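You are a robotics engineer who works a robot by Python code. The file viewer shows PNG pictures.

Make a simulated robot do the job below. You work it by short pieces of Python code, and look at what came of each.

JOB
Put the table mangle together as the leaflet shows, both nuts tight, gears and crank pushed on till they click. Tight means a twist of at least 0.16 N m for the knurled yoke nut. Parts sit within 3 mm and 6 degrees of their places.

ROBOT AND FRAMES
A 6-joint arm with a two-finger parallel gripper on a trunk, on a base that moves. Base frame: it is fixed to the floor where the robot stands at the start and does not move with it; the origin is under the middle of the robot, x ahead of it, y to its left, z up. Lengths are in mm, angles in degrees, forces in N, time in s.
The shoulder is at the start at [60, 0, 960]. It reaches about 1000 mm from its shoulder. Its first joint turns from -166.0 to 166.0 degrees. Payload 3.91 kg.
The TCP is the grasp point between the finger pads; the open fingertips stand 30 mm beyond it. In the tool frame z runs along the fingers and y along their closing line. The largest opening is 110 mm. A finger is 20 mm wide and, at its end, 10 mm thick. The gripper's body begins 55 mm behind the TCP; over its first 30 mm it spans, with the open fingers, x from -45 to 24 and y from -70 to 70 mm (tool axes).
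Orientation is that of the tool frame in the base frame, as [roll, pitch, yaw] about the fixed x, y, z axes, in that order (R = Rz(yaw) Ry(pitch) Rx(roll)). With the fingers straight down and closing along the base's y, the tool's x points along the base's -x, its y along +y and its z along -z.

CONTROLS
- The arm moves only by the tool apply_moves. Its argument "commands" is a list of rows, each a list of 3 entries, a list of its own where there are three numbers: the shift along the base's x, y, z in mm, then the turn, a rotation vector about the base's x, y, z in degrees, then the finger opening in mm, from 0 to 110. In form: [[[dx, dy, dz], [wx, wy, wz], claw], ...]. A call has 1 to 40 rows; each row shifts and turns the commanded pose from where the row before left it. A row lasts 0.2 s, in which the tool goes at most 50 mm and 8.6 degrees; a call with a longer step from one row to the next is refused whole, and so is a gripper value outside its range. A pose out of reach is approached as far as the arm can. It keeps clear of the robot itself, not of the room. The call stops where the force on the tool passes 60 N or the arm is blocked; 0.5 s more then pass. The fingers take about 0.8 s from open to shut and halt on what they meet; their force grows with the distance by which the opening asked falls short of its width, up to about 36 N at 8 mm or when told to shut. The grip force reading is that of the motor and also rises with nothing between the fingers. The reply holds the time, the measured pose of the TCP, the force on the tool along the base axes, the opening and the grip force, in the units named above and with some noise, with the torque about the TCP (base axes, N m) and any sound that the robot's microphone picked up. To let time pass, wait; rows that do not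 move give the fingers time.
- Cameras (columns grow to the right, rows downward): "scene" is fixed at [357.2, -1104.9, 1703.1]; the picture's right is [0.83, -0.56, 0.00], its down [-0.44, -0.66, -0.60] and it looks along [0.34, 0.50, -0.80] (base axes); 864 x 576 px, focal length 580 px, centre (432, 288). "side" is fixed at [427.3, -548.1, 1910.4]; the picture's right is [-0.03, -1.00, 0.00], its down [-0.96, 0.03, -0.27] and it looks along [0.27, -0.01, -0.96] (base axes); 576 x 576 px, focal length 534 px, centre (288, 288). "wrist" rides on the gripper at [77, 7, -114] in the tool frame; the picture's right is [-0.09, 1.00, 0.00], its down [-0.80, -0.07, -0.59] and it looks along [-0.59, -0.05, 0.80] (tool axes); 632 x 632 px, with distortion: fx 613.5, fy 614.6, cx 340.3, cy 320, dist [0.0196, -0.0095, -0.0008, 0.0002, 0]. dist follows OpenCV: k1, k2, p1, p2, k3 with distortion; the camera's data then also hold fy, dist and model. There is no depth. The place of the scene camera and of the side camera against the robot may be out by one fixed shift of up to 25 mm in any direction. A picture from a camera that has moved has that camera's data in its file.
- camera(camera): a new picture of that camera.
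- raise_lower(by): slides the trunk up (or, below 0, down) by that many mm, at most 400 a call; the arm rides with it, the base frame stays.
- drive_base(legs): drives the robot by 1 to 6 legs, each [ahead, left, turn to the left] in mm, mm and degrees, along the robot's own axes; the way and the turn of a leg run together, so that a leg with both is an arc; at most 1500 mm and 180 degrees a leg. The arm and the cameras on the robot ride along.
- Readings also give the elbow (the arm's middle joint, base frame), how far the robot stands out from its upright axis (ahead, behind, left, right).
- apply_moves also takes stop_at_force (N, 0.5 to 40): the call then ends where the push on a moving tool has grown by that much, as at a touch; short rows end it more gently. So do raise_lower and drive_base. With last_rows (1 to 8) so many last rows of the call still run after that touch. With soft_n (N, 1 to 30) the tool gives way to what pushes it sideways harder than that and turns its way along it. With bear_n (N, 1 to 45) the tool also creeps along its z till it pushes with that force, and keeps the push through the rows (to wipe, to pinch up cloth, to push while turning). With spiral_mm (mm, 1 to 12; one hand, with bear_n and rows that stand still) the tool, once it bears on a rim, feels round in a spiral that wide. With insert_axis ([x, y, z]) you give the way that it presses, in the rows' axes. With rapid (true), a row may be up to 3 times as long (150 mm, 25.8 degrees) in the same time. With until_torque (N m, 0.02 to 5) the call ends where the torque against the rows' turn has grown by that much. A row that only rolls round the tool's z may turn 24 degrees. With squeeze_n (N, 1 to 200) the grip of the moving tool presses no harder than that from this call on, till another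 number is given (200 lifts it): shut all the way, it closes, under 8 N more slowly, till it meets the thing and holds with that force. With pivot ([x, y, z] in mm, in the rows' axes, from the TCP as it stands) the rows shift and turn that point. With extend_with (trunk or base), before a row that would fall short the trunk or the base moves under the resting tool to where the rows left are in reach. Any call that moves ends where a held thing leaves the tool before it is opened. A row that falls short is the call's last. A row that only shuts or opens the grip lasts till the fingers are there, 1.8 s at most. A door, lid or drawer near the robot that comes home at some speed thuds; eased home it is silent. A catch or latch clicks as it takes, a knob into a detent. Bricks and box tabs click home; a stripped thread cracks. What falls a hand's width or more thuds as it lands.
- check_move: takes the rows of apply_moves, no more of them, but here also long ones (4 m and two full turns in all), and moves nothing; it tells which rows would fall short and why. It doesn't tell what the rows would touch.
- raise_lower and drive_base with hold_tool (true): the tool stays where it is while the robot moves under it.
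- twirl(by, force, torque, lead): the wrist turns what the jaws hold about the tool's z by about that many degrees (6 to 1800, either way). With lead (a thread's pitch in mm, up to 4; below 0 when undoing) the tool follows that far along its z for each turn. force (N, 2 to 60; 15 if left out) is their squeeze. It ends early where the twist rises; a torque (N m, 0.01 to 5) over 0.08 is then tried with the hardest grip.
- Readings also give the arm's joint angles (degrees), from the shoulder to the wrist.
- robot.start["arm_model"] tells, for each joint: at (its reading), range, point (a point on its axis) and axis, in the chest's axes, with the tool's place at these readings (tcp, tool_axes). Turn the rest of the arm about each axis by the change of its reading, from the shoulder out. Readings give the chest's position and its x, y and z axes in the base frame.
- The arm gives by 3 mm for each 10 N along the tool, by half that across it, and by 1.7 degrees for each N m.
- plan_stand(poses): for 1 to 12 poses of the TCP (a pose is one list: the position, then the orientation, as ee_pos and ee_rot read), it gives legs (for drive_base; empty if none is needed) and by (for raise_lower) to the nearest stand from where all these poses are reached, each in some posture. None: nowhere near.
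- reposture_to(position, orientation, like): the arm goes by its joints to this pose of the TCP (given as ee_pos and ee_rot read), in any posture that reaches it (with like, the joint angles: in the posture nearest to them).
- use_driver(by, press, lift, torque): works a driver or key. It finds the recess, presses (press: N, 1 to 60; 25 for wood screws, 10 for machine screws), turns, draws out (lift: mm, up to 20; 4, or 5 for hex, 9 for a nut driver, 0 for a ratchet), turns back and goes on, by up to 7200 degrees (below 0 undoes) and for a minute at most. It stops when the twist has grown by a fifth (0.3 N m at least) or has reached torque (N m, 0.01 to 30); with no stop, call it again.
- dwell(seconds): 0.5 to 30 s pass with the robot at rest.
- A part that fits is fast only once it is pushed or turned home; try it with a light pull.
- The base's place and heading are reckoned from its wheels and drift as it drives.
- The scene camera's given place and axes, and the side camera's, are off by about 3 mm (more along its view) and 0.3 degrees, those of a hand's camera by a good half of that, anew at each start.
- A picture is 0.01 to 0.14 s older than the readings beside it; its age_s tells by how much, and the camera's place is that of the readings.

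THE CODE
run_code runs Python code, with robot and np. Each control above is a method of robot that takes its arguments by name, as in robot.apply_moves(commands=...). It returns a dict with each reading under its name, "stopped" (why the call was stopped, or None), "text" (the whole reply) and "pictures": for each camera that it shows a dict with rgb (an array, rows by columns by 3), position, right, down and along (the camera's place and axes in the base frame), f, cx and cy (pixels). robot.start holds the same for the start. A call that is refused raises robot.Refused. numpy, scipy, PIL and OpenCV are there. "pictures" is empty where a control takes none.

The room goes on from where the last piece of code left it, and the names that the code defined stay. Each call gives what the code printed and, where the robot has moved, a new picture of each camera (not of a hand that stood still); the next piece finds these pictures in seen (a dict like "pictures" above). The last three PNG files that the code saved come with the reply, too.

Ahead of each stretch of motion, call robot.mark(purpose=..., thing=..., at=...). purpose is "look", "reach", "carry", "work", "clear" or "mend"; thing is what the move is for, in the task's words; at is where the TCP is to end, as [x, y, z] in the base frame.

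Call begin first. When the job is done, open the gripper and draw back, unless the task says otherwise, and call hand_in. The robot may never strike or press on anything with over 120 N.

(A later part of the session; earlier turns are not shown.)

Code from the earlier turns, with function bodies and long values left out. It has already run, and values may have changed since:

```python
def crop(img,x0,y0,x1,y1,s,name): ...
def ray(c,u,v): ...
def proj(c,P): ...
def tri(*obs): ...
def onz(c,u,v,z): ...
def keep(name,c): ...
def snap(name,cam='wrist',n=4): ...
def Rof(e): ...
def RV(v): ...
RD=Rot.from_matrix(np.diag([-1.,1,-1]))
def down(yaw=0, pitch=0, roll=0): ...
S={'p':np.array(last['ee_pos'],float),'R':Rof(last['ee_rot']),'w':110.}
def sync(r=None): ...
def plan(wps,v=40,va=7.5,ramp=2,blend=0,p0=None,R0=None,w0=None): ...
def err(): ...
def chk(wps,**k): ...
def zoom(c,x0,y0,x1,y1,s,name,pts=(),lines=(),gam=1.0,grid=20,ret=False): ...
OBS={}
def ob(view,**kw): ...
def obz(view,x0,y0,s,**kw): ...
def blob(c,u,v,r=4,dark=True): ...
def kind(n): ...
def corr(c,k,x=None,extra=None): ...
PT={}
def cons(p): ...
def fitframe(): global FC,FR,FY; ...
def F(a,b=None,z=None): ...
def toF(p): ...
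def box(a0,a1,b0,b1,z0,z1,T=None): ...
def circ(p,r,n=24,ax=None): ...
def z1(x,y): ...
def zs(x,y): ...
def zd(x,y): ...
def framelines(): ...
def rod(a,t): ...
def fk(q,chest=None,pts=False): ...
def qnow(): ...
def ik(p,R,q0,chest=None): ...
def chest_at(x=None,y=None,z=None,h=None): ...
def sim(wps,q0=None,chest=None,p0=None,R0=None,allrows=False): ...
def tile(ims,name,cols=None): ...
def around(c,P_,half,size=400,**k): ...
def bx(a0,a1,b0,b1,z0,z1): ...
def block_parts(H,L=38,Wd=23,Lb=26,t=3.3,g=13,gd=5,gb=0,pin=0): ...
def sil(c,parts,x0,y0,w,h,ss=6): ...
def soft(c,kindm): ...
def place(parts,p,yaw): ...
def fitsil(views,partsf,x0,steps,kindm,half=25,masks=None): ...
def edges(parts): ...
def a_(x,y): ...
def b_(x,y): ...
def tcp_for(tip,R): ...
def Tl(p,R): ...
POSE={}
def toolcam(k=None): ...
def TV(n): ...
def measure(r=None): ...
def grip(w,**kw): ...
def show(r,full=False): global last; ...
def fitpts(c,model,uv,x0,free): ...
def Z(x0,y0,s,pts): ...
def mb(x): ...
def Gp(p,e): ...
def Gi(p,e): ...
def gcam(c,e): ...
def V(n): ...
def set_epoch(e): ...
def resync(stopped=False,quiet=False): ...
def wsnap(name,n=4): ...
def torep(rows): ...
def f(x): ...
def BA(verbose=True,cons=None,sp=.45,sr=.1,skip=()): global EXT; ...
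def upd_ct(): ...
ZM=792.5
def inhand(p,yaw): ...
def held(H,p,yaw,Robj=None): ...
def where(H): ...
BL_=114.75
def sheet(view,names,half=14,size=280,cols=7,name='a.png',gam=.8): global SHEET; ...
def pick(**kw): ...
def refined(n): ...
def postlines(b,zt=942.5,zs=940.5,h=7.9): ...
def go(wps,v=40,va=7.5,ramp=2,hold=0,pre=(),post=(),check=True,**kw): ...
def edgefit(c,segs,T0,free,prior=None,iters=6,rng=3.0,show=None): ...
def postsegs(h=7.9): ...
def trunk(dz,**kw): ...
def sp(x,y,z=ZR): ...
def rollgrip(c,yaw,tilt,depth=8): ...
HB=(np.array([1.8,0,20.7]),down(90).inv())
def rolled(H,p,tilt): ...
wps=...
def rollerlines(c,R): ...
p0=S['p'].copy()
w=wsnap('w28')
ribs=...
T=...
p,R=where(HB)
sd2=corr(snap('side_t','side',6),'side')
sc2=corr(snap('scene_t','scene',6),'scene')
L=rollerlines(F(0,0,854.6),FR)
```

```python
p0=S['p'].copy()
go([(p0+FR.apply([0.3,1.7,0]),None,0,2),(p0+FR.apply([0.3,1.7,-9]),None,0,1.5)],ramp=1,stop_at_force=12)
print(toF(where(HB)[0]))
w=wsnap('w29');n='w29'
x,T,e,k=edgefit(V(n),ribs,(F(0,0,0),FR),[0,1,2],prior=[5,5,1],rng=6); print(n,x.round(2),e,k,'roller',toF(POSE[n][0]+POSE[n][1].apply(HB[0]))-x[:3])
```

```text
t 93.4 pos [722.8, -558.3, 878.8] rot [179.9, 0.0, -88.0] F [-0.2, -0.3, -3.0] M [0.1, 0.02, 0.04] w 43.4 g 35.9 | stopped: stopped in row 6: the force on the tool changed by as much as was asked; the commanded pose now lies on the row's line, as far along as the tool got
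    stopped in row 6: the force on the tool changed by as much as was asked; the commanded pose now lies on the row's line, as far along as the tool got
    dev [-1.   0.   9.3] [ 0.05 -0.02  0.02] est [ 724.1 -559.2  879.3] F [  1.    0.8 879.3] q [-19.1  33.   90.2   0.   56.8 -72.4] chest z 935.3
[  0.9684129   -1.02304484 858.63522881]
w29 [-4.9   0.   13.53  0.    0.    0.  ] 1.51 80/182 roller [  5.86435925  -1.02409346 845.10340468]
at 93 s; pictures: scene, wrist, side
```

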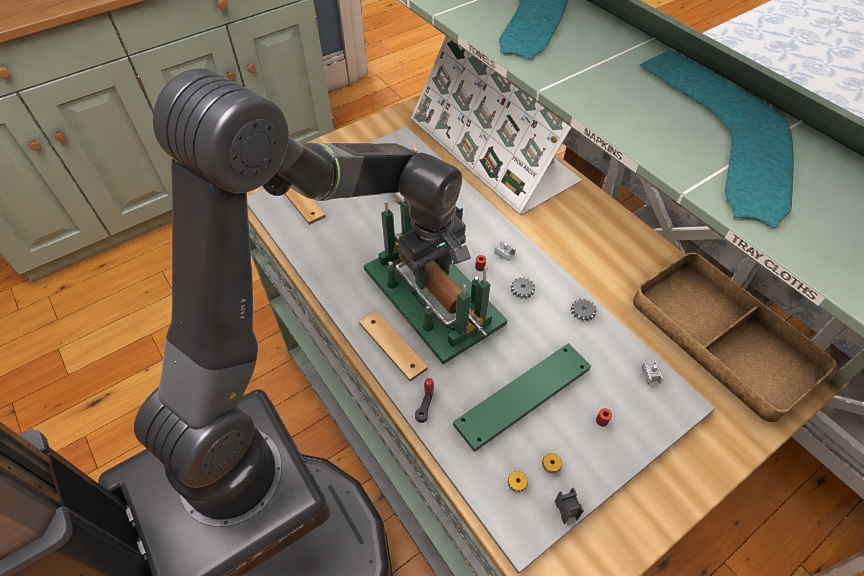

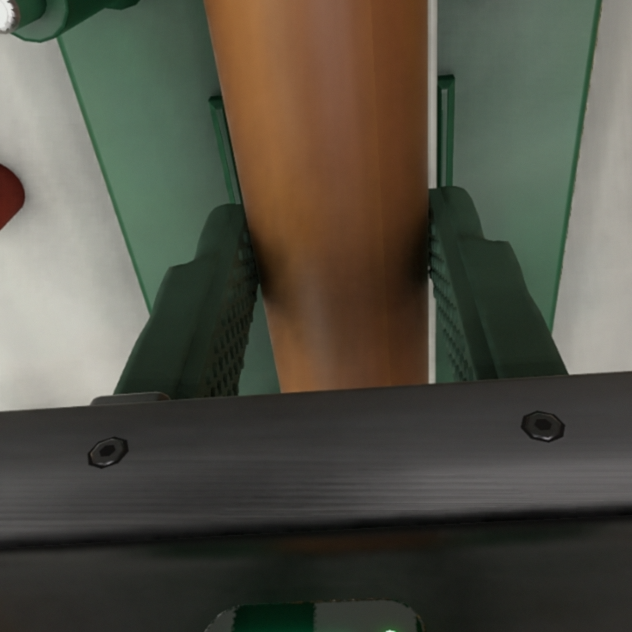

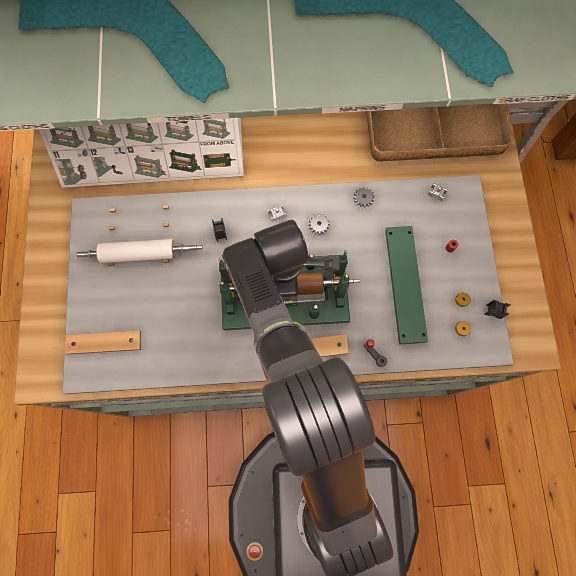

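```python
sA=corr(snap('scene_t','scene',6),'scene')
robot.mark(purpose='clear',thing='brown roller',at=(S['p']+[0,0,150]).round().tolist())
grip(54)
w=wsnap('w30')
sB=corr(snap('scene_u','scene',6),'scene'); sd2=corr(snap('side_t','side',6),'side')
def cyl(c,p,R,r,b0,b1):
    out=[]
    ax=R.apply([0,1,0]); v=p-c['position']; n=np.cross(ax,v); n/=np.linalg.norm(n); u=np.cross(n,ax); u*=np.sign(u@v); d=abs(u@v); al=r/d
    for s in(-1,1):
        o=s*n*r*np.sqrt(1-al*al)-u*r*al; out.append((R.inv().apply(o)+[0,b0,0],R.inv().apply(o)+[0,b1,0]))
    return out
for n in('w26','w27','w29','w30'):
    t=TV(n); T0=(np.array([1.8,0,21.]),HB[1]); x,T,e,k=edgefit(t,cyl(t,*T0,22,-50,-15)+cyl(t,*T0,22,-15,-5),T0,[0,2,3,5],rng=5); print(n,x.round(2),e,k)
tile([around(c,F(0,-125,858),24,480,gam=.75,lines=l) for c,l in((sA,()),(sB,()),(sB,rollerlines(F(0,0,855.6),FR)),(sd2,rollerlines(F(0,0,855.6),FR)))],'a.png',4)
```

```text
t 94.5 pos [722.3, -556.9, 879.0] rot [179.9, -0.1, -88.0] F [-0.4, 0.6, 1.3] M [-0.01, 0.01, 0.0] w 54.4 g 0.2 | stopped: None
    mean force: [-0.04, -0.07, -0.26]
    dev [-0.6  1.  -0.7] [-0.08  0.1  -0.07] est [ 723.8 -558.7  879. ] F [  0.7   1.3 879. ] q [-19.2  33.1  90.2  -0.1  56.8 -72.2] chest z 935.4
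w26 [ 0.1   0.   -1.96  1.76  0.    0.13] 0.25 87/90
w27 [-0.02  0.   -1.24  0.41  0.   -0.05] 0.15 90/90
w29 [-0.03  0.   -1.13  0.38  0.   -0.02] 0.13 90/90
w30 [ 0.2   0.   -0.99  0.    0.   -0.06] 0.08 90/90
at 95 s; pictures: scene, wrist, side, a.png
```

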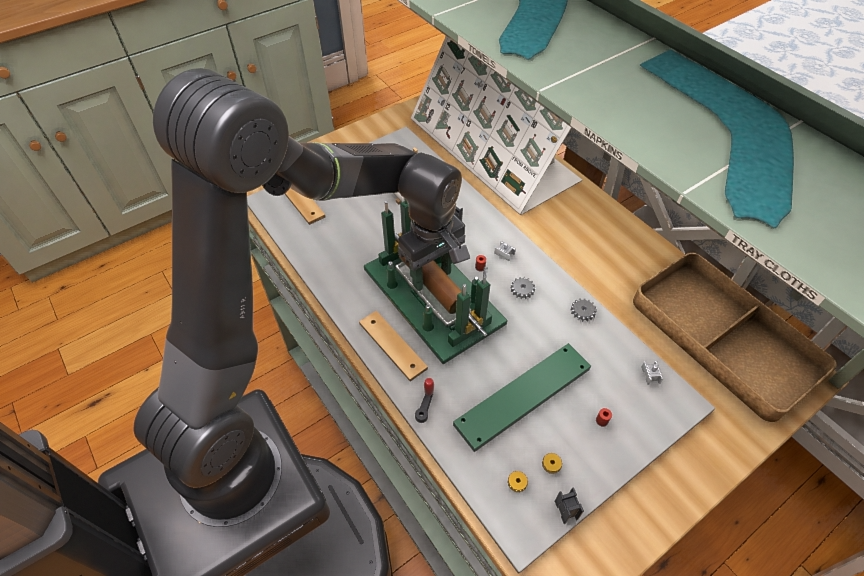

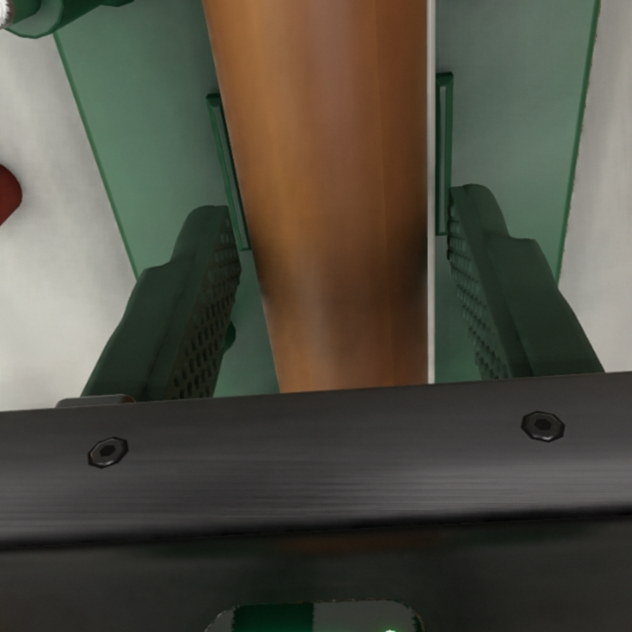

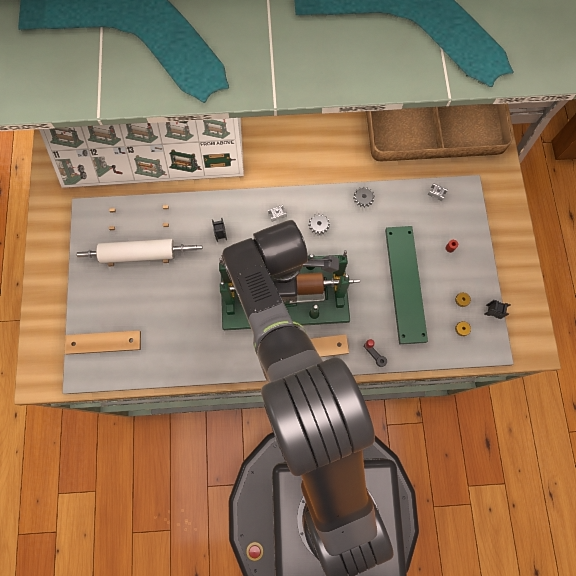

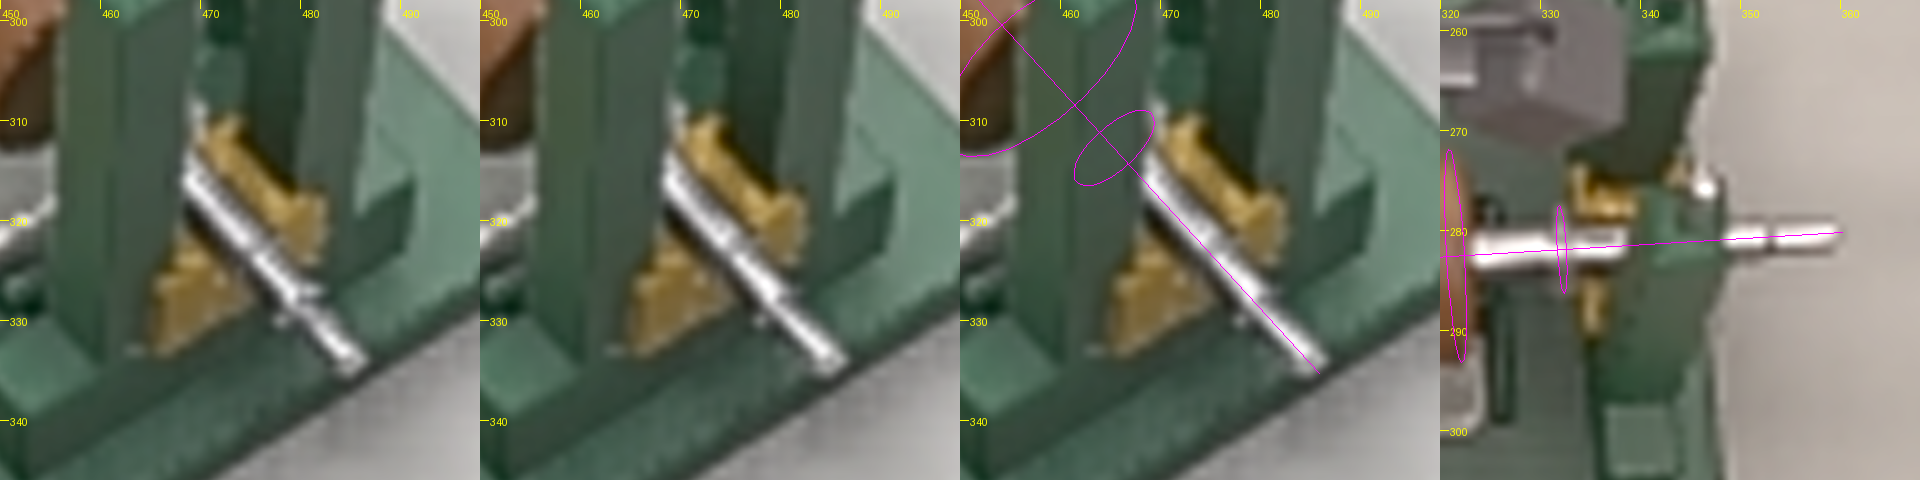

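```python
print([PT[k].round(1) for k in('bk1a','bk1b','bk1c','bk1d')])
k1=np.r_[np.mean([PT[k] for k in('bk1a','bk1b','bk1c','bk1d')],0)[:2],ZM]; d=PT['bk1c']+PT['bk1d']-PT['bk1a']-PT['bk1b']; yk1=np.degrees(np.arctan2(d[1],d[0])); print(k1,yk1)
BLACK=dict(H=45,L=35.8,Wd=23.1,Lb=23.6,t=2.9,g=13.3,gd=7,gb=7)
Rg=down(yk1+180); pg=k1+RV([0,0,yk1]).apply([-9,0,45-12+30])
robot.mark(purpose='reach',thing='black middle block',at=pg.round().tolist())
p0=S['p'].copy()
wps=[(p0+[0,0,30],None,54,25),(p0+[10,0,75],down(110),50),([790,-490,948],down(160),45),([822,-436,905],Rg,44),(pg+[-10,0,27],None,44,20),(pg+[0,0,22],None,44,12)]
sim(wps)
go(wps,hold=1)
w=wsnap('w31')
zoom(w,240,20,460,280,4.5,'a.png',lines=edges(place(block_parts(**BLACK),k1,yk1)),gam=.5)
```

```text
[array([ 849.8, -435.5,  793.9]), array([ 847.1, -415.3,  792.4]), array([ 883.9, -429.7,  837.8]), array([ 880.7, -409.8,  837.7])]
[ 865.38579482 -422.56766101  792.5       ] 9.425176751881727
[ 724. -559.  909.] q [-19.  31.  88.  -0.  61. -72.] min|J5| 57.0 maxstep 2.0    wrist [ 724. -558. 1114.] elbow [ 427. -594. 1331.]
[ 734. -559.  954.] q [-18.  28.  83.   0.  69. -91.] min|J5| 61.0 maxstep 4.0    wrist [ 734. -559. 1159.] elbow [ 413. -600. 1337.]
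[ 790. -490.  948.] q [ -23.   37.   70.    0.   73. -136.] min|J5| 69.0 maxstep 4.0    wrist [ 790. -490. 1153.] elbow [ 463. -563. 1308.]
[ 822. -436.  905.] q [ -27.   46.   63.    0.   71. -162.] min|J5| 71.0 maxstep 3.0    wrist [ 822. -436. 1110.] elbow [ 503. -527. 1272.]
[ 847. -424.  883.] q [ -27.   50.   58.    0.   72. -162.] min|J5| 71.0 maxstep 3.0    wrist [ 846. -424. 1088.] elbow [ 527. -515. 1248.]
[ 857. -424.  878.] q [ -26.   52.   56.    0.   72. -163.] min|J5| 72.0 maxstep 2.0    wrist [ 856. -424. 1083.] elbow [ 535. -514. 1241.]
t 98.5 pos [853.1, -421.1, 874.5] rot [179.9, 0.3, 9.6] F [0.5, -0.7, 0.2] M [0.01, 0.0, -0.02] w 44.4 g 0.0 | stopped: None
    dev [-1.5  2.9 -2.6] [-0.09  0.21  0.16] est [ 855.7 -422.4  876. ] F [137.  133.1 876. ] q [ -26.7   51.8   56.4    0.    71.8 -162.2] chest z 935.4
at 98 s; pictures: scene, wrist, side, a.png
```

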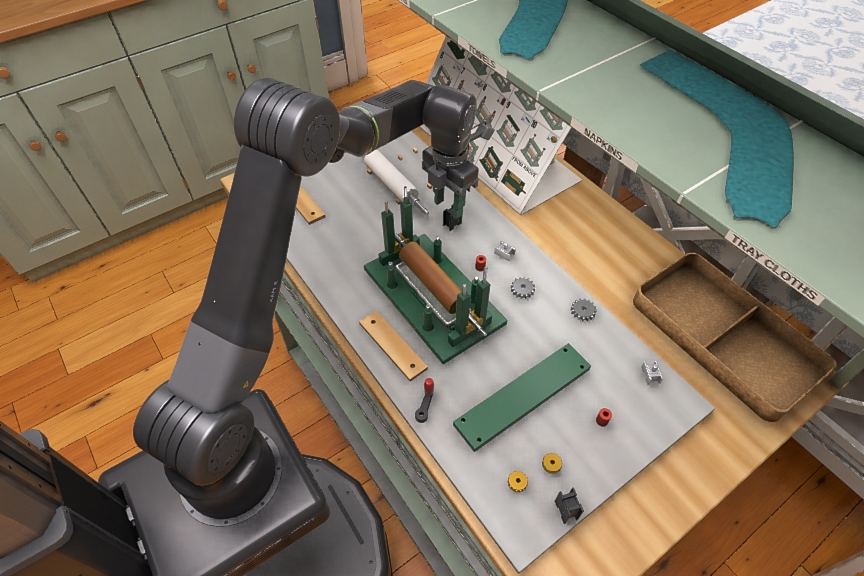

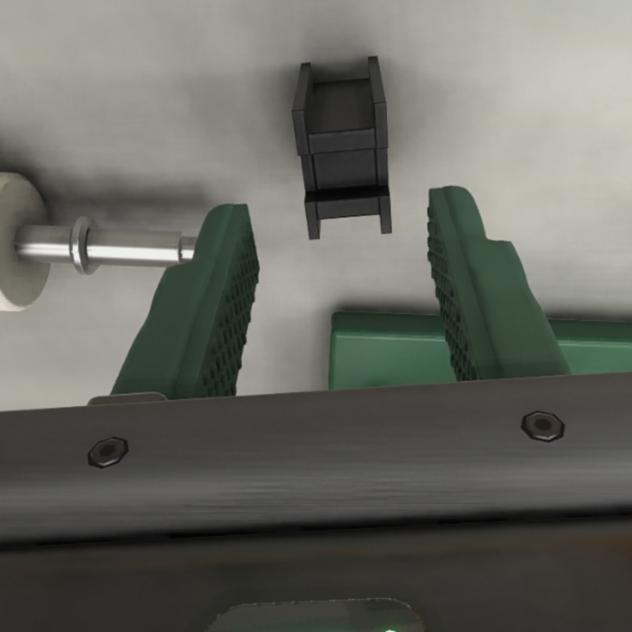

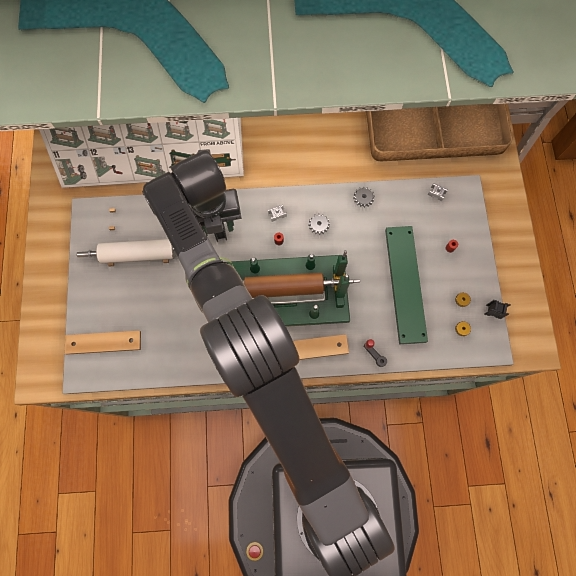

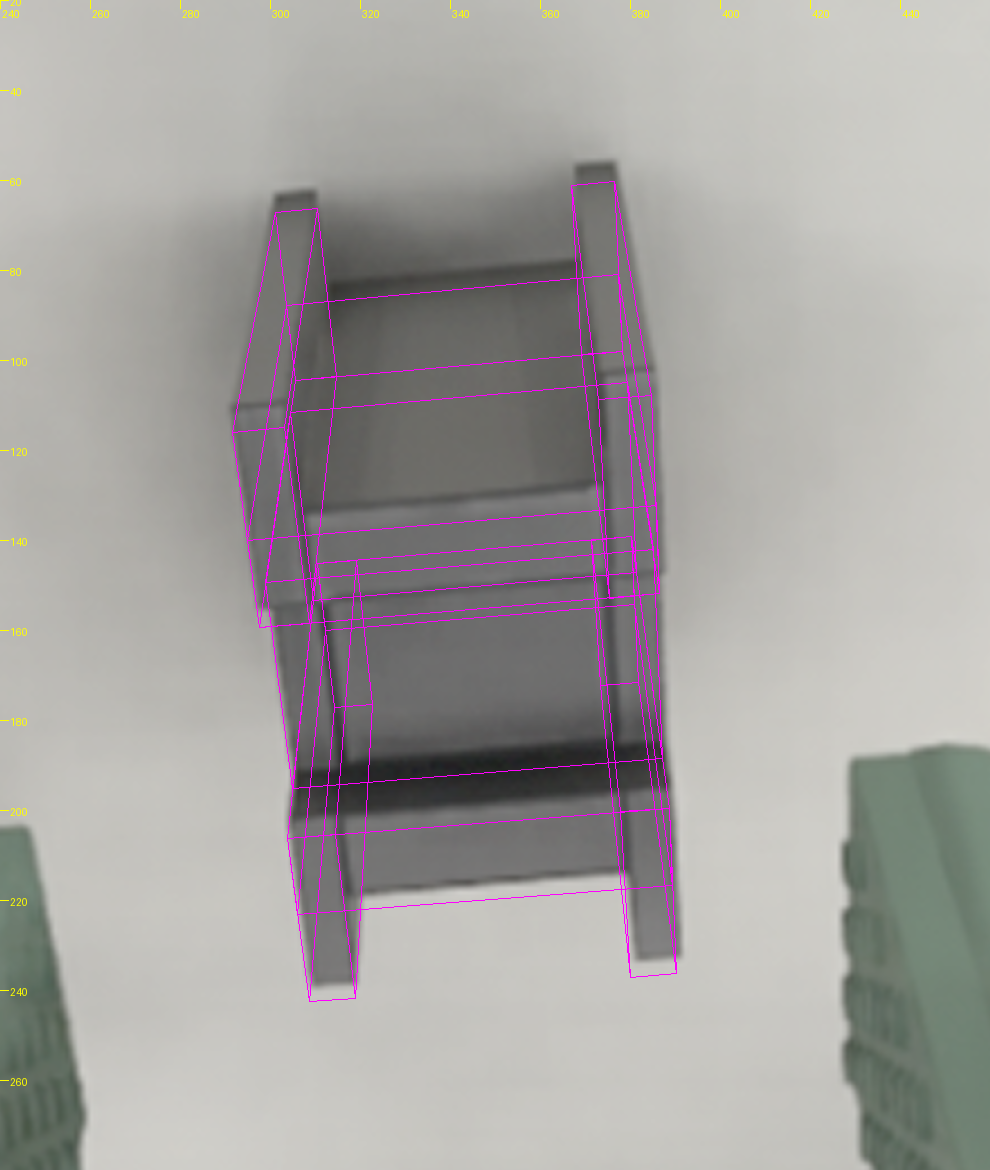

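```python
obz('w31',240,20,4.5,bk1c=(629,368),bk1d=(258,405))
def blocksegs(H,lowgrip=None):
    l,hw,t,lb=17.9,11.55,2.9,11.8; s_=[]
    for s in(-1,1):
        s_+=[((-l,s*hw,0),(-l,s*hw,H)),((-l,s*hw,0),(-l,s*(hw-t),0)),((l,s*hw,H),(l,s*(hw-t),H)),((l,s*(hw-t),H),(lb,s*(hw-t),H)),((-l,s*hw,H),(-7,s*hw,H))]
    s_+=[((-lb,-7,0),(-lb,7,0)),((lb,-7,H),(lb,7,H))]
    return s_
x,T,e,k=edgefit(w,blocksegs(45),(k1,RV([0,0,yk1+180])),[0,1,2,5],prior=[5,5,1,3],rng=6); print(x.round(2),T[0],e,k)
k1=T[0]; yk1=yk1+x[5]; Rg=down(yk1+180); pg=k1+RV([0,0,yk1]).apply([-9,0,45-12+30])
pg=pg-(S['tp']-S['p'])*0.5
go([(pg+[0,0,8],Rg,38,10),(pg,Rg,34,8)],ramp=1)
grip(0)
w=wsnap('w32'); HK=inhand(k1,yk1+180); print(HK[0])
t=TV('w32'); sg=blocksegs(45)
x,T,e,k=edgefit(t,sg,HK,[0,1,2,4],prior=[5,5,2,1],rng=6); print(x.round(2),T[0],e,k); HK=T
zoom(t,240,60,460,340,4,'a.png',lines=[T[1].apply(np.array(s))+T[0] for s in sg],gam=.5)
```

```text
[-1.72  0.23  1.38  0.    0.    0.01] [ 867.1187371  -422.51044856  793.8802705 ] 0.24 154/158
t 99.4 pos [855.9, -421.5, 856.5] rot [-179.8, 0.0, 9.5] F [0.1, 0.6, -0.2] M [-0.02, 0.02, 0.0] w 34.3 g 0.0 | stopped: None
    dev [-1.8  1.7 -0.5] [0.22 0.08 0.03] est [ 857.4 -423.4  856.9] F [138.8 132.2 856.9] q [ -26.5   53.    57.2    0.2   69.6 -162.6] chest z 935.4
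t 100.2 pos [856.3, -421.6, 856.5] rot [-179.8, 0.0, 9.5] F [0.2, 0.6, -0.1] M [-0.01, 0.02, -0.02] w 22.5 g 36.1 | stopped: None
    mean force: [-0.22, 0.19, 0.15]
    dev [-0.9  1.2 -0.3] [0.14 0.08 0.02] est [ 857.4 -423.2  856.9] F [138.8 132.3 856.9] q [ -26.5   53.1   57.     0.2   69.7 -162.6] chest z 935.4
[ 9.71075219  1.06117747 62.96212949]
[ 0.47 -0.9  -1.07  0.   -0.11  0.  ] [ 9.24459671  0.16446695 64.03529055] 0.27 156/158
at 100 s; pictures: scene, wrist, side, a.png
```

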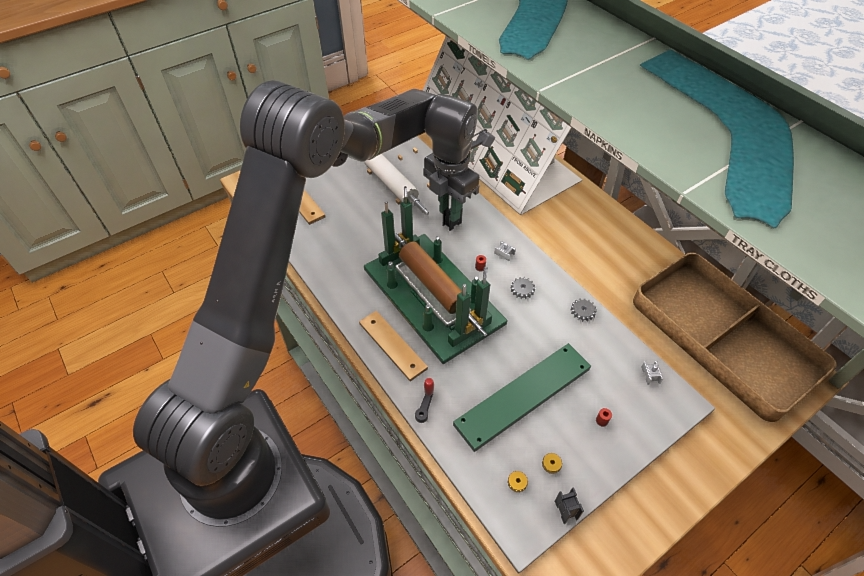

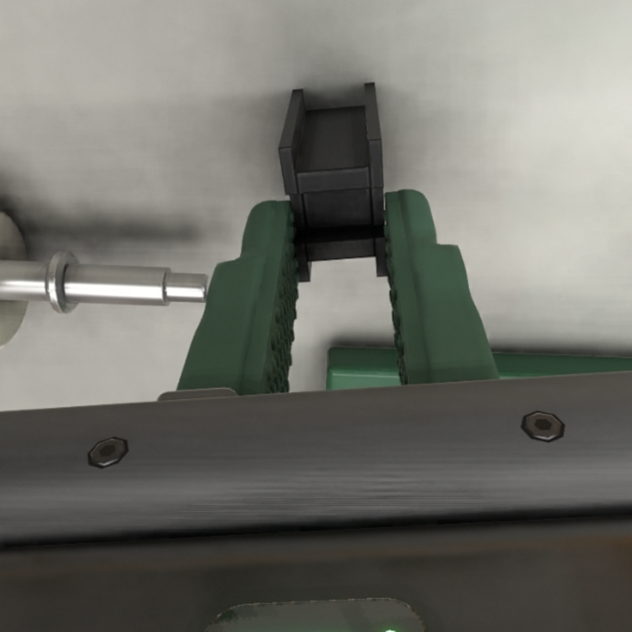

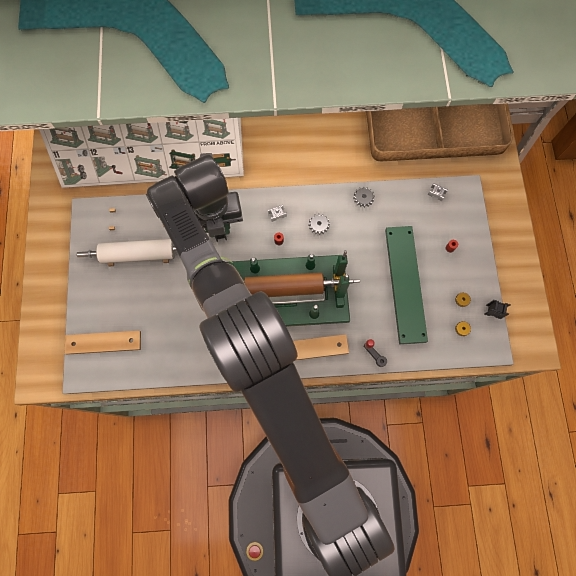

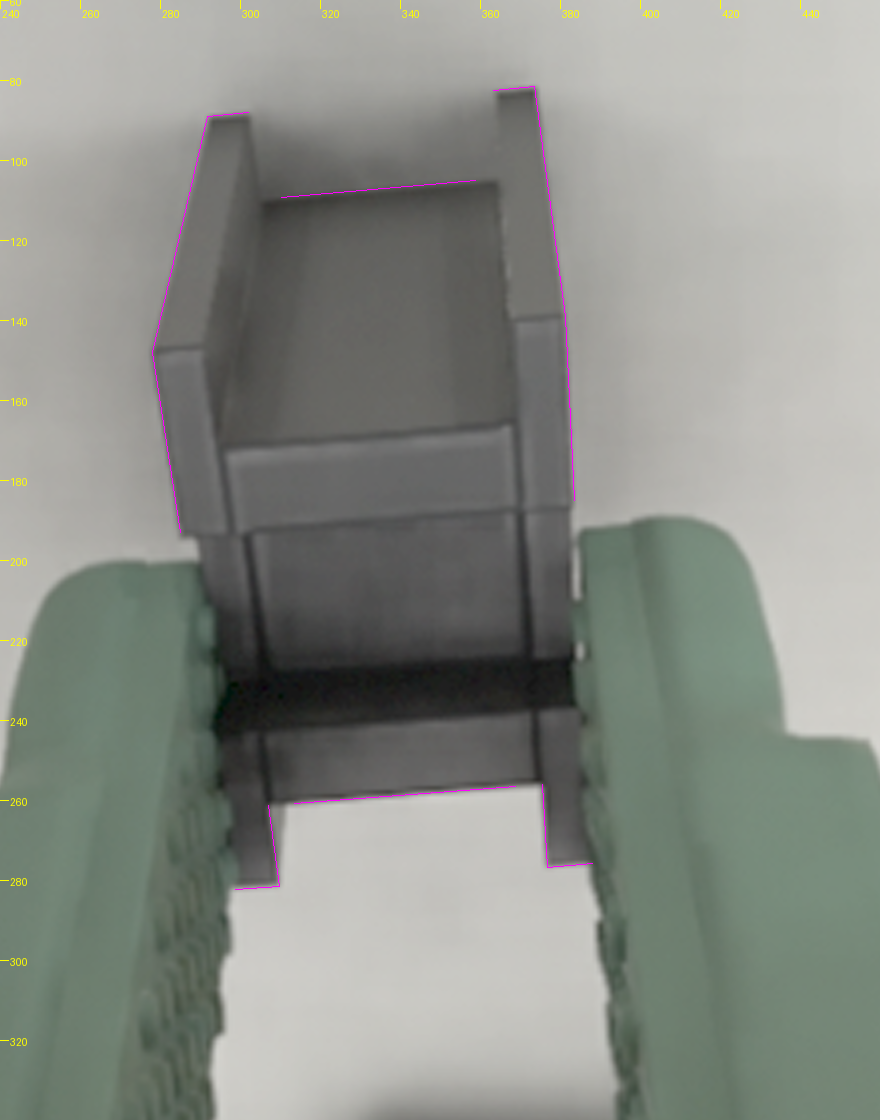

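```python
robot.mark(purpose='carry',thing='black middle block',at=held(HK,F(0,BL_,856),FY+180)[0].round().tolist())
p0=S['p'].copy()
wps=[(p0+[-2,0,12],None,0,12),(p0+[-36,-5,42],None,0,25),(*held(HK,F(66,BL_+4,985),FY+181),0),(*held(HK,F(40,BL_,996),FY+180),0,25),(*held(HK,F(3,BL_,994),FY+180),0,20),(*held(HK,F(0,BL_,985),FY+180),0,10),(*held(HK,F(0,BL_,947),FY+180),0,12)]
go(wps,hold=1)
w=wsnap('w33'); p,R=where(HK); print(toF(p))
x,T,e,k=edgefit(TV('w33'),sg,HK,[0,1,2,4],prior=[5,5,2,1],rng=3); print(x.round(2),T[0],e,k)
def topsegs(h=7.9,near=1):
    # near post seen from above, in a frame whose -x points to the camera
    s=[((-21-h,-7,940.3),(-21-h,7,940.3))]
    for u in(-1,1): s+=[((-21-h,u*h,900),(-21-h,u*h,939)),((-21-h,u*h,940.3),(-19,u*h,940.3))]
    return s
FR180=FR*RV([0,0,180])
x,T,e,k=edgefit(w,topsegs(),(F(0,BL_,0),FR180),[0,1,2],prior=[3,3,.7],rng=6);print(x.round(2),e,k)
tile([zoom(w,260,0,420,300,4,None,ret=True,gam=.5),zoom(w,260,0,420,300,4,None,ret=True,lines=[T[1].apply(np.array(s))+T[0] for s in topsegs()]+[R.apply(np.array(s))+p for s in sg],pts=[PT['pinFL'],PT['studBL']],gam=.5)],'a.png')
```

```text
t 103.8 pos [707.5, -444.1, 1009.9] rot [-179.9, 0.0, 2.1] F [-0.6, 0.6, 0.2] M [-0.04, 0.04, -0.04] w 22.5 g 36.3 | stopped: None
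    dev [-1.3 -0.2 -1. ] [-0.04  0.03  0.14] est [ 709.3 -445.8 1010.5] F [ -10.1  114.6 1010.5] q [ -31.9   26.5   76.1    0.1   77.2 -149.6] chest z 935.4
[ -0.76476792 114.64708318 946.43688014]
[ 0.08 -0.01  0.01  0.   -0.15  0.  ] [ 9.16400611  0.15780583 64.02950077] 0.22 147/158
[-6.56  1.03 26.18  0.    0.    0.  ] 4.08 82/110
at 104 s; pictures: scene, wrist, side, a.png
```

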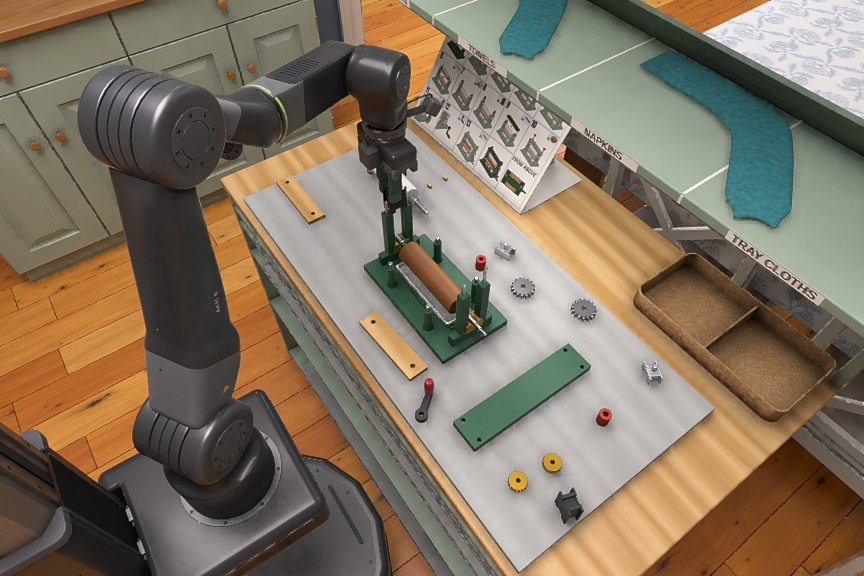

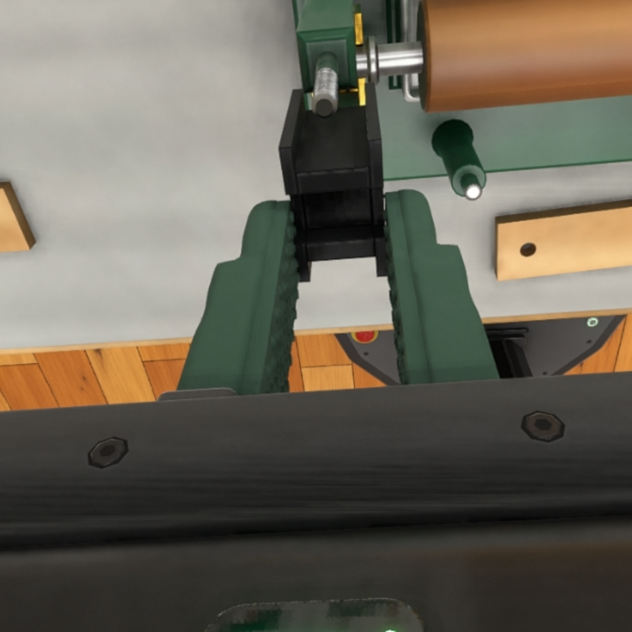

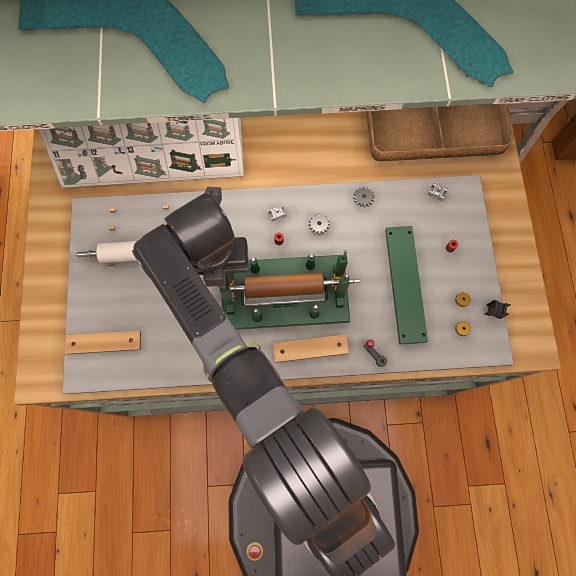

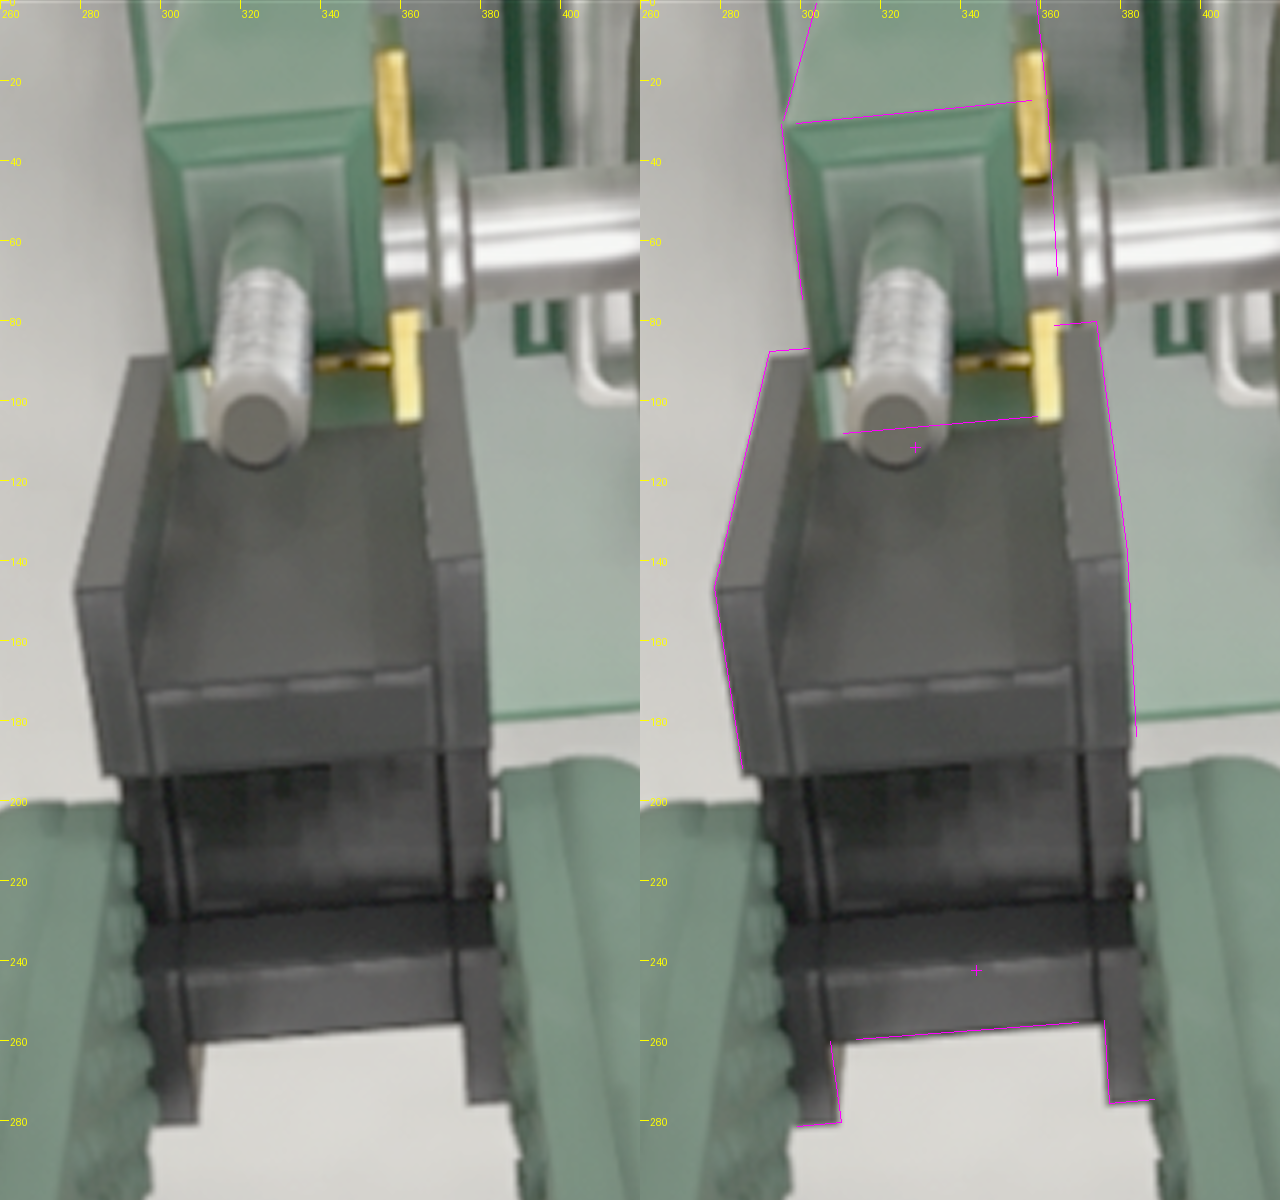

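```python
def mpost(x,T0=None,near='stud'):
    h=x[3]; zt=982.4 if near=='stud' else 968.7
    q=np.array([(-21-h,-h,940.3),(-21-h,h,940.3),(-21+h,-h,940.3),(-21+h,h,940.3),(-21,0,zt)])+x[:3]
    return T0[0]+T0[1].apply(q)
uv=Z(260,0,4,[(146,125),(370,103),(171,369),(388,350),(255,430)])
for free in([0,1,3],[0,1,2,3]):
    x,e=fitpts(w,lambda x:mpost(x,(F(0,BL_,0),FR180)),uv,[0,0,0,7.9],free); print(x.round(2),e,'block rel. slot (a,b):',(toF(p)-[0,BL_,0]+[x[0],x[1],0]).round(2))
obz('w33',260,0,4,studBL=(255,430)); ob('w33',pegFL=blob(w,473,191.5,9,dark=False),bdA_L=blob(w,528,249.5,11))
print(proj(w,PT['pegFL']),OBS['pegFL']['w33'],proj(w,PT['bdA_L']),OBS['bdA_L']['w33'])
print('collar',toF(onz(w,260+450/4,240/4,856.5)))
```

```text
[-1.16 -1.17  0.    8.05] 0.6484371557282327 block rel. slot (a,b): [ -1.92  -1.27 946.44]
[-1.47 -1.11  1.23  8.  ] 0.639635557434504 block rel. slot (a,b): [ -2.24  -1.21 946.44]
[475.21049821 194.30246737] (np.float64(473.15), np.float64(192.15)) [529.21934072 249.60159989] (np.float64(527.69), np.float64(249.23))
collar [  0.63203131 101.18525701 856.5       ]
at 104 s; pictures: none, as the robot has not moved
```

```python
p0=S['p'].copy()
go([(p0+FR.apply([1.8,1.15,-2.5]),None,0,2),(p0+FR.apply([1.8,1.15,-20]),None,0,3.5)],ramp=1,stop_at_force=14)
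print(toF(where(HK)[0]))
```

```text
t 105.6 pos [711.0, -443.2, 989.2] rot [-179.9, 0.1, 2.1] F [-0.2, -0.6, -0.1] M [0.04, 0.01, -0.01] w 22.5 g 35.9 | stopped: None
    dev [ 0.2  0.8 -1.8] [-0.06  0.05  0.06] est [ 711.5 -444.1  989.8] F [ -7.7 116.3 989.8] q [ -31.9   27.9   77.5    0.1   74.4 -149.6] chest z 935.4
[  1.53657713 116.230859   925.72536091]
at 106 s; pictures: scene, wrist, side
```

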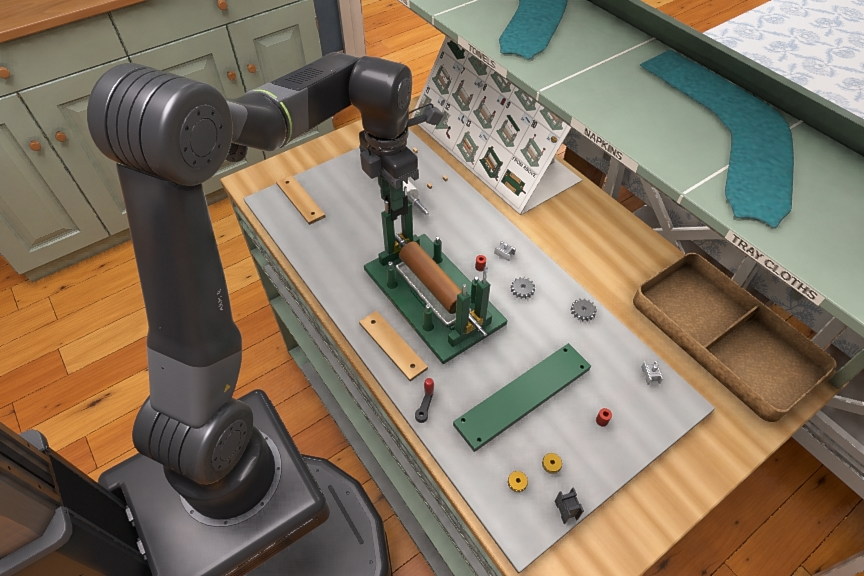

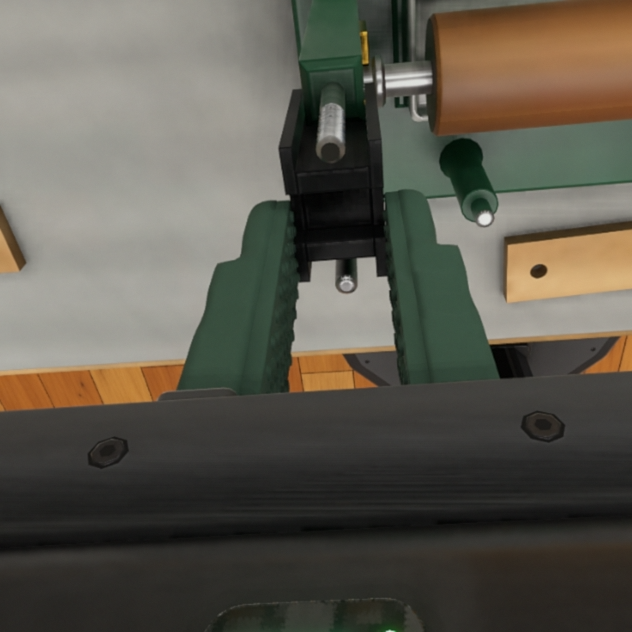

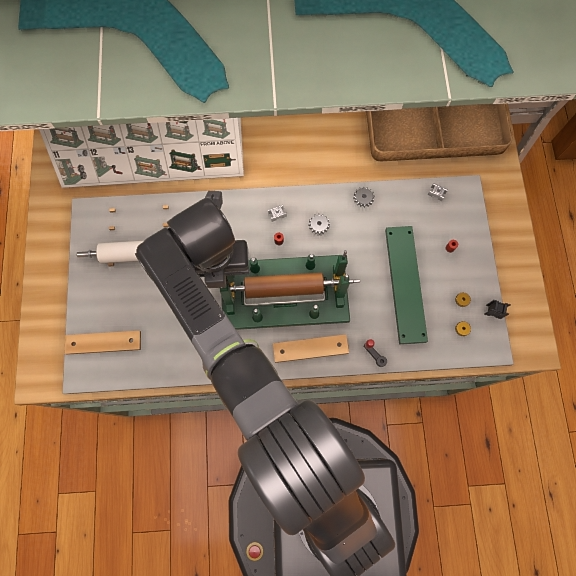

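```python
p0=S['p'].copy(); z=toF(where(HK)[0])[2]
go([(p0+[0,0,866-z],None,0,5),(p0+[0,0,851-z],None,0,2.5)],ramp=1,stop_at_force=10)
print(toF(where(HK)[0]))
```

```text
t 109.9 pos [710.8, -444.3, 920.3] rot [-179.8, 0.1, 2.1] F [0.1, 0.8, -0.5] M [0.06, 0.03, 0.05] w 22.5 g 36.0 | stopped: stopped in row 18: the force on the tool changed by as much as was asked; the commanded pose now lies on the row's line, as far along as the tool got
    stopped in row 18: the force on the tool changed by as much as was asked; the commanded pose now lies on the row's line, as far along as the tool got
    dev [ 0.6 -1.3  5.3] [0.08 0.09 0.1 ] est [ 712.1 -445.6  920.9] F [ -7.2 114.8 920.9] q [ -31.7   32.3   83.1    0.2   64.5 -149.9] chest z 935.2
[  1.95513038 114.86003526 856.84232287]
at 110 s; pictures: scene, wrist, side
```

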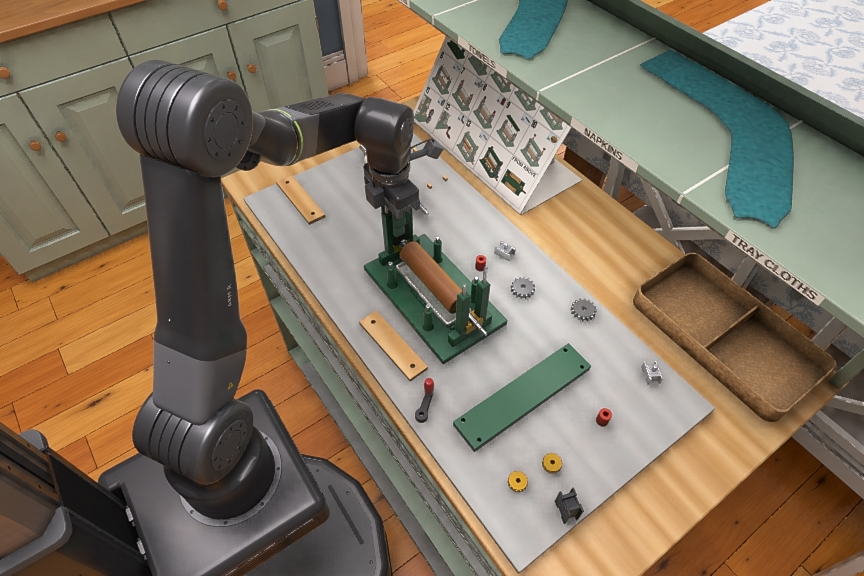

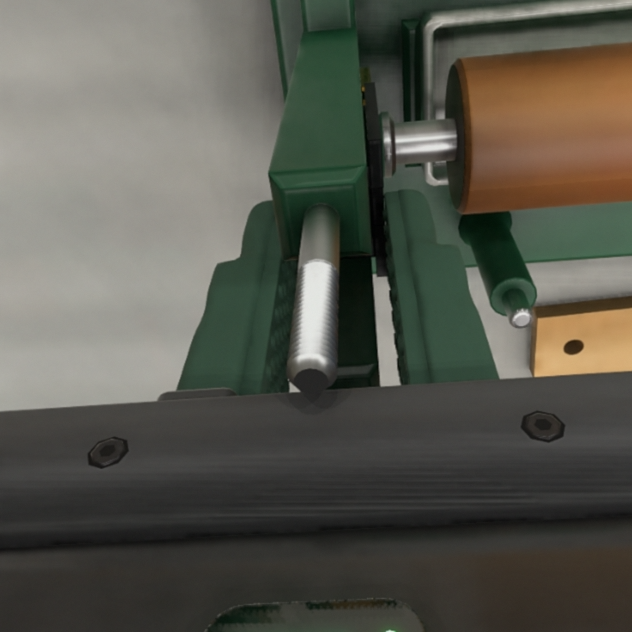

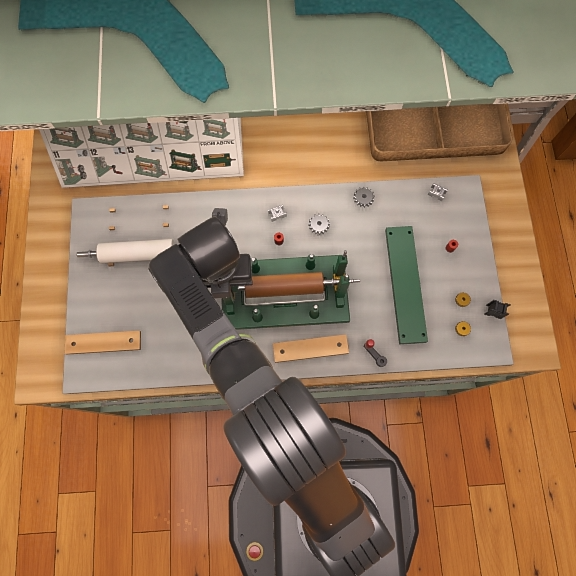

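```python
sc=V('scene_a'); c0=V('scene0')
o,d=ray(c0,40+718/5.5,252/5.5); Ti=lambda q:RD.inv().apply(q-np.array([443.6,-119.7,1121.0]))
a,b=Ti(o),RD.inv().apply(d); print('connector corner',a+b*(-45-a[0])/b[0])
x2,cst=fitsil([sc],lambda x:place(block_parts(**BLACK),[x[0],x[1],ZM],x[2]),[669,-1006,73],[2,2,3],'black');print(x2,cst)
k2=np.r_[x2[:2],ZM]; yk2=x2[2]
wsnap('w34')
robot.mark(purpose='clear',thing='black middle block',at=(S['p']+[0,0,110]).round().tolist())
grip(33)
Rg=down(yk2); pg=k2+RV([0,0,yk2]).apply([-9,0,45-11.5+30])
robot.mark(purpose='reach',thing='second black middle block',at=pg.round().tolist())
p0=S['p'].copy()
wps=[(p0+[0,0,20],None,33,20),(p0+[0,0,105],None,33),([700,-520,1040],down(165),36),([680,-760,1025],down(115),42),(pg+[2,25,90],down(yk2+3),44),(pg+[0,0,45],Rg,44,25),(pg+[0,0,24],None,44,14)]
sim(wps)
go(wps,hold=1)
w=wsnap('w35')
sg=blocksegs(45)
x,T,e,k=edgefit(w,sg,(k2,RV([0,0,yk2])),[0,1,2,5],prior=[5,5,1,3],rng=8); print(x.round(2),T[0],e,k)
zoom(w,240,20,460,330,3.5,'a.png',lines=[T[1].apply(np.array(s))+T[0] for s in sg],gam=.5)
```

```text
connector corner [-45.         -26.89223844 -67.9163133 ]
[  667.52012523 -1008.22890673    73.02522638] 156.1295166015625
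t 110.7 pos [711.1, -445.5, 919.7] rot [-179.8, 0.2, 2.1] F [0.7, 0.1, 0.0] M [0.01, -0.01, -0.02] w 33.4 g 0.1 | stopped: None
    mean force: [-0.11, 0.02, 0.2]
    dev [ 0.2 -0.4 -1. ] [-0.03  0.08 -0.04] est [ 712.2 -445.8  920.3] F [ -7.2 114.5 920.3] q [ -31.7   32.3   83.3    0.2   64.4 -149.9] chest z 935.4
[ 712. -446.  940.] q [ -32.   31.   82.    0.   67. -150.] min|J5| 64.0 maxstep 3.0    wrist [ 712. -446. 1145.] elbow [ 412. -557. 1330.]
[ 712. -446. 1025.] q [ -31.   26.   74.    0.   80. -150.] min|J5| 67.0 maxstep 3.0    wrist [ 712. -446. 1230.] elbow [ 385. -575. 1343.]
[ 700. -520. 1040.] q [ -24.   21.   79.    0.   80. -140.] min|J5| 80.0 maxstep 2.0    wrist [ 700. -520. 1245.] elbow [ 358. -607. 1355.]
[ 680. -760. 1025.] q [   6.   18.   85.    0.   77. -121.] min|J5| 77.0 maxstep 3.0    wrist [ 680. -760. 1230.] elbow [ 349. -661. 1359.]
[ 667. -992.  946.] q [  33.   35.   75.    0.   71. -109.] min|J5| 71.0 maxstep 2.0    wrist [ 667. -992. 1151.] elbow [ 431. -762. 1318.]
[  665. -1017.   901.] q [  36.   39.   75.    0.   66. -108.] min|J5| 66.0 maxstep 2.0    wrist [  665. -1017.  1106.] elbow [ 452. -786. 1300.]
[  665. -1017.   880.] q [  36.   41.   76.    0.   63. -108.] min|J5| 63.0 maxstep 1.0    wrist [  665. -1017.  1085.] elbow [ 460. -792. 1294.]
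t 116.8 pos [663.0, -1015.7, 879.8] rot [179.7, -0.1, -107.0] F [-0.5, 0.5, -0.4] M [-0.02, -0.02, 0.03] w 44.6 g 0.1 | stopped: None
    dev [-1.1  0.6 -0.5] [ 0.01  0.31 -0.1 ] est [  664.3 -1016.5   879.7] F [ -74.  -454.3  879.7] q [  35.4   40.4   77.1   -0.2   62.7 -107.6] chest z 935.6
[ 0.64 -1.58  0.35  0.    0.   -0.55] [  669.21319175 -1008.07861837   792.84935622] 0.23 155/158
at 117 s; pictures: scene, wrist, side, a.png
```

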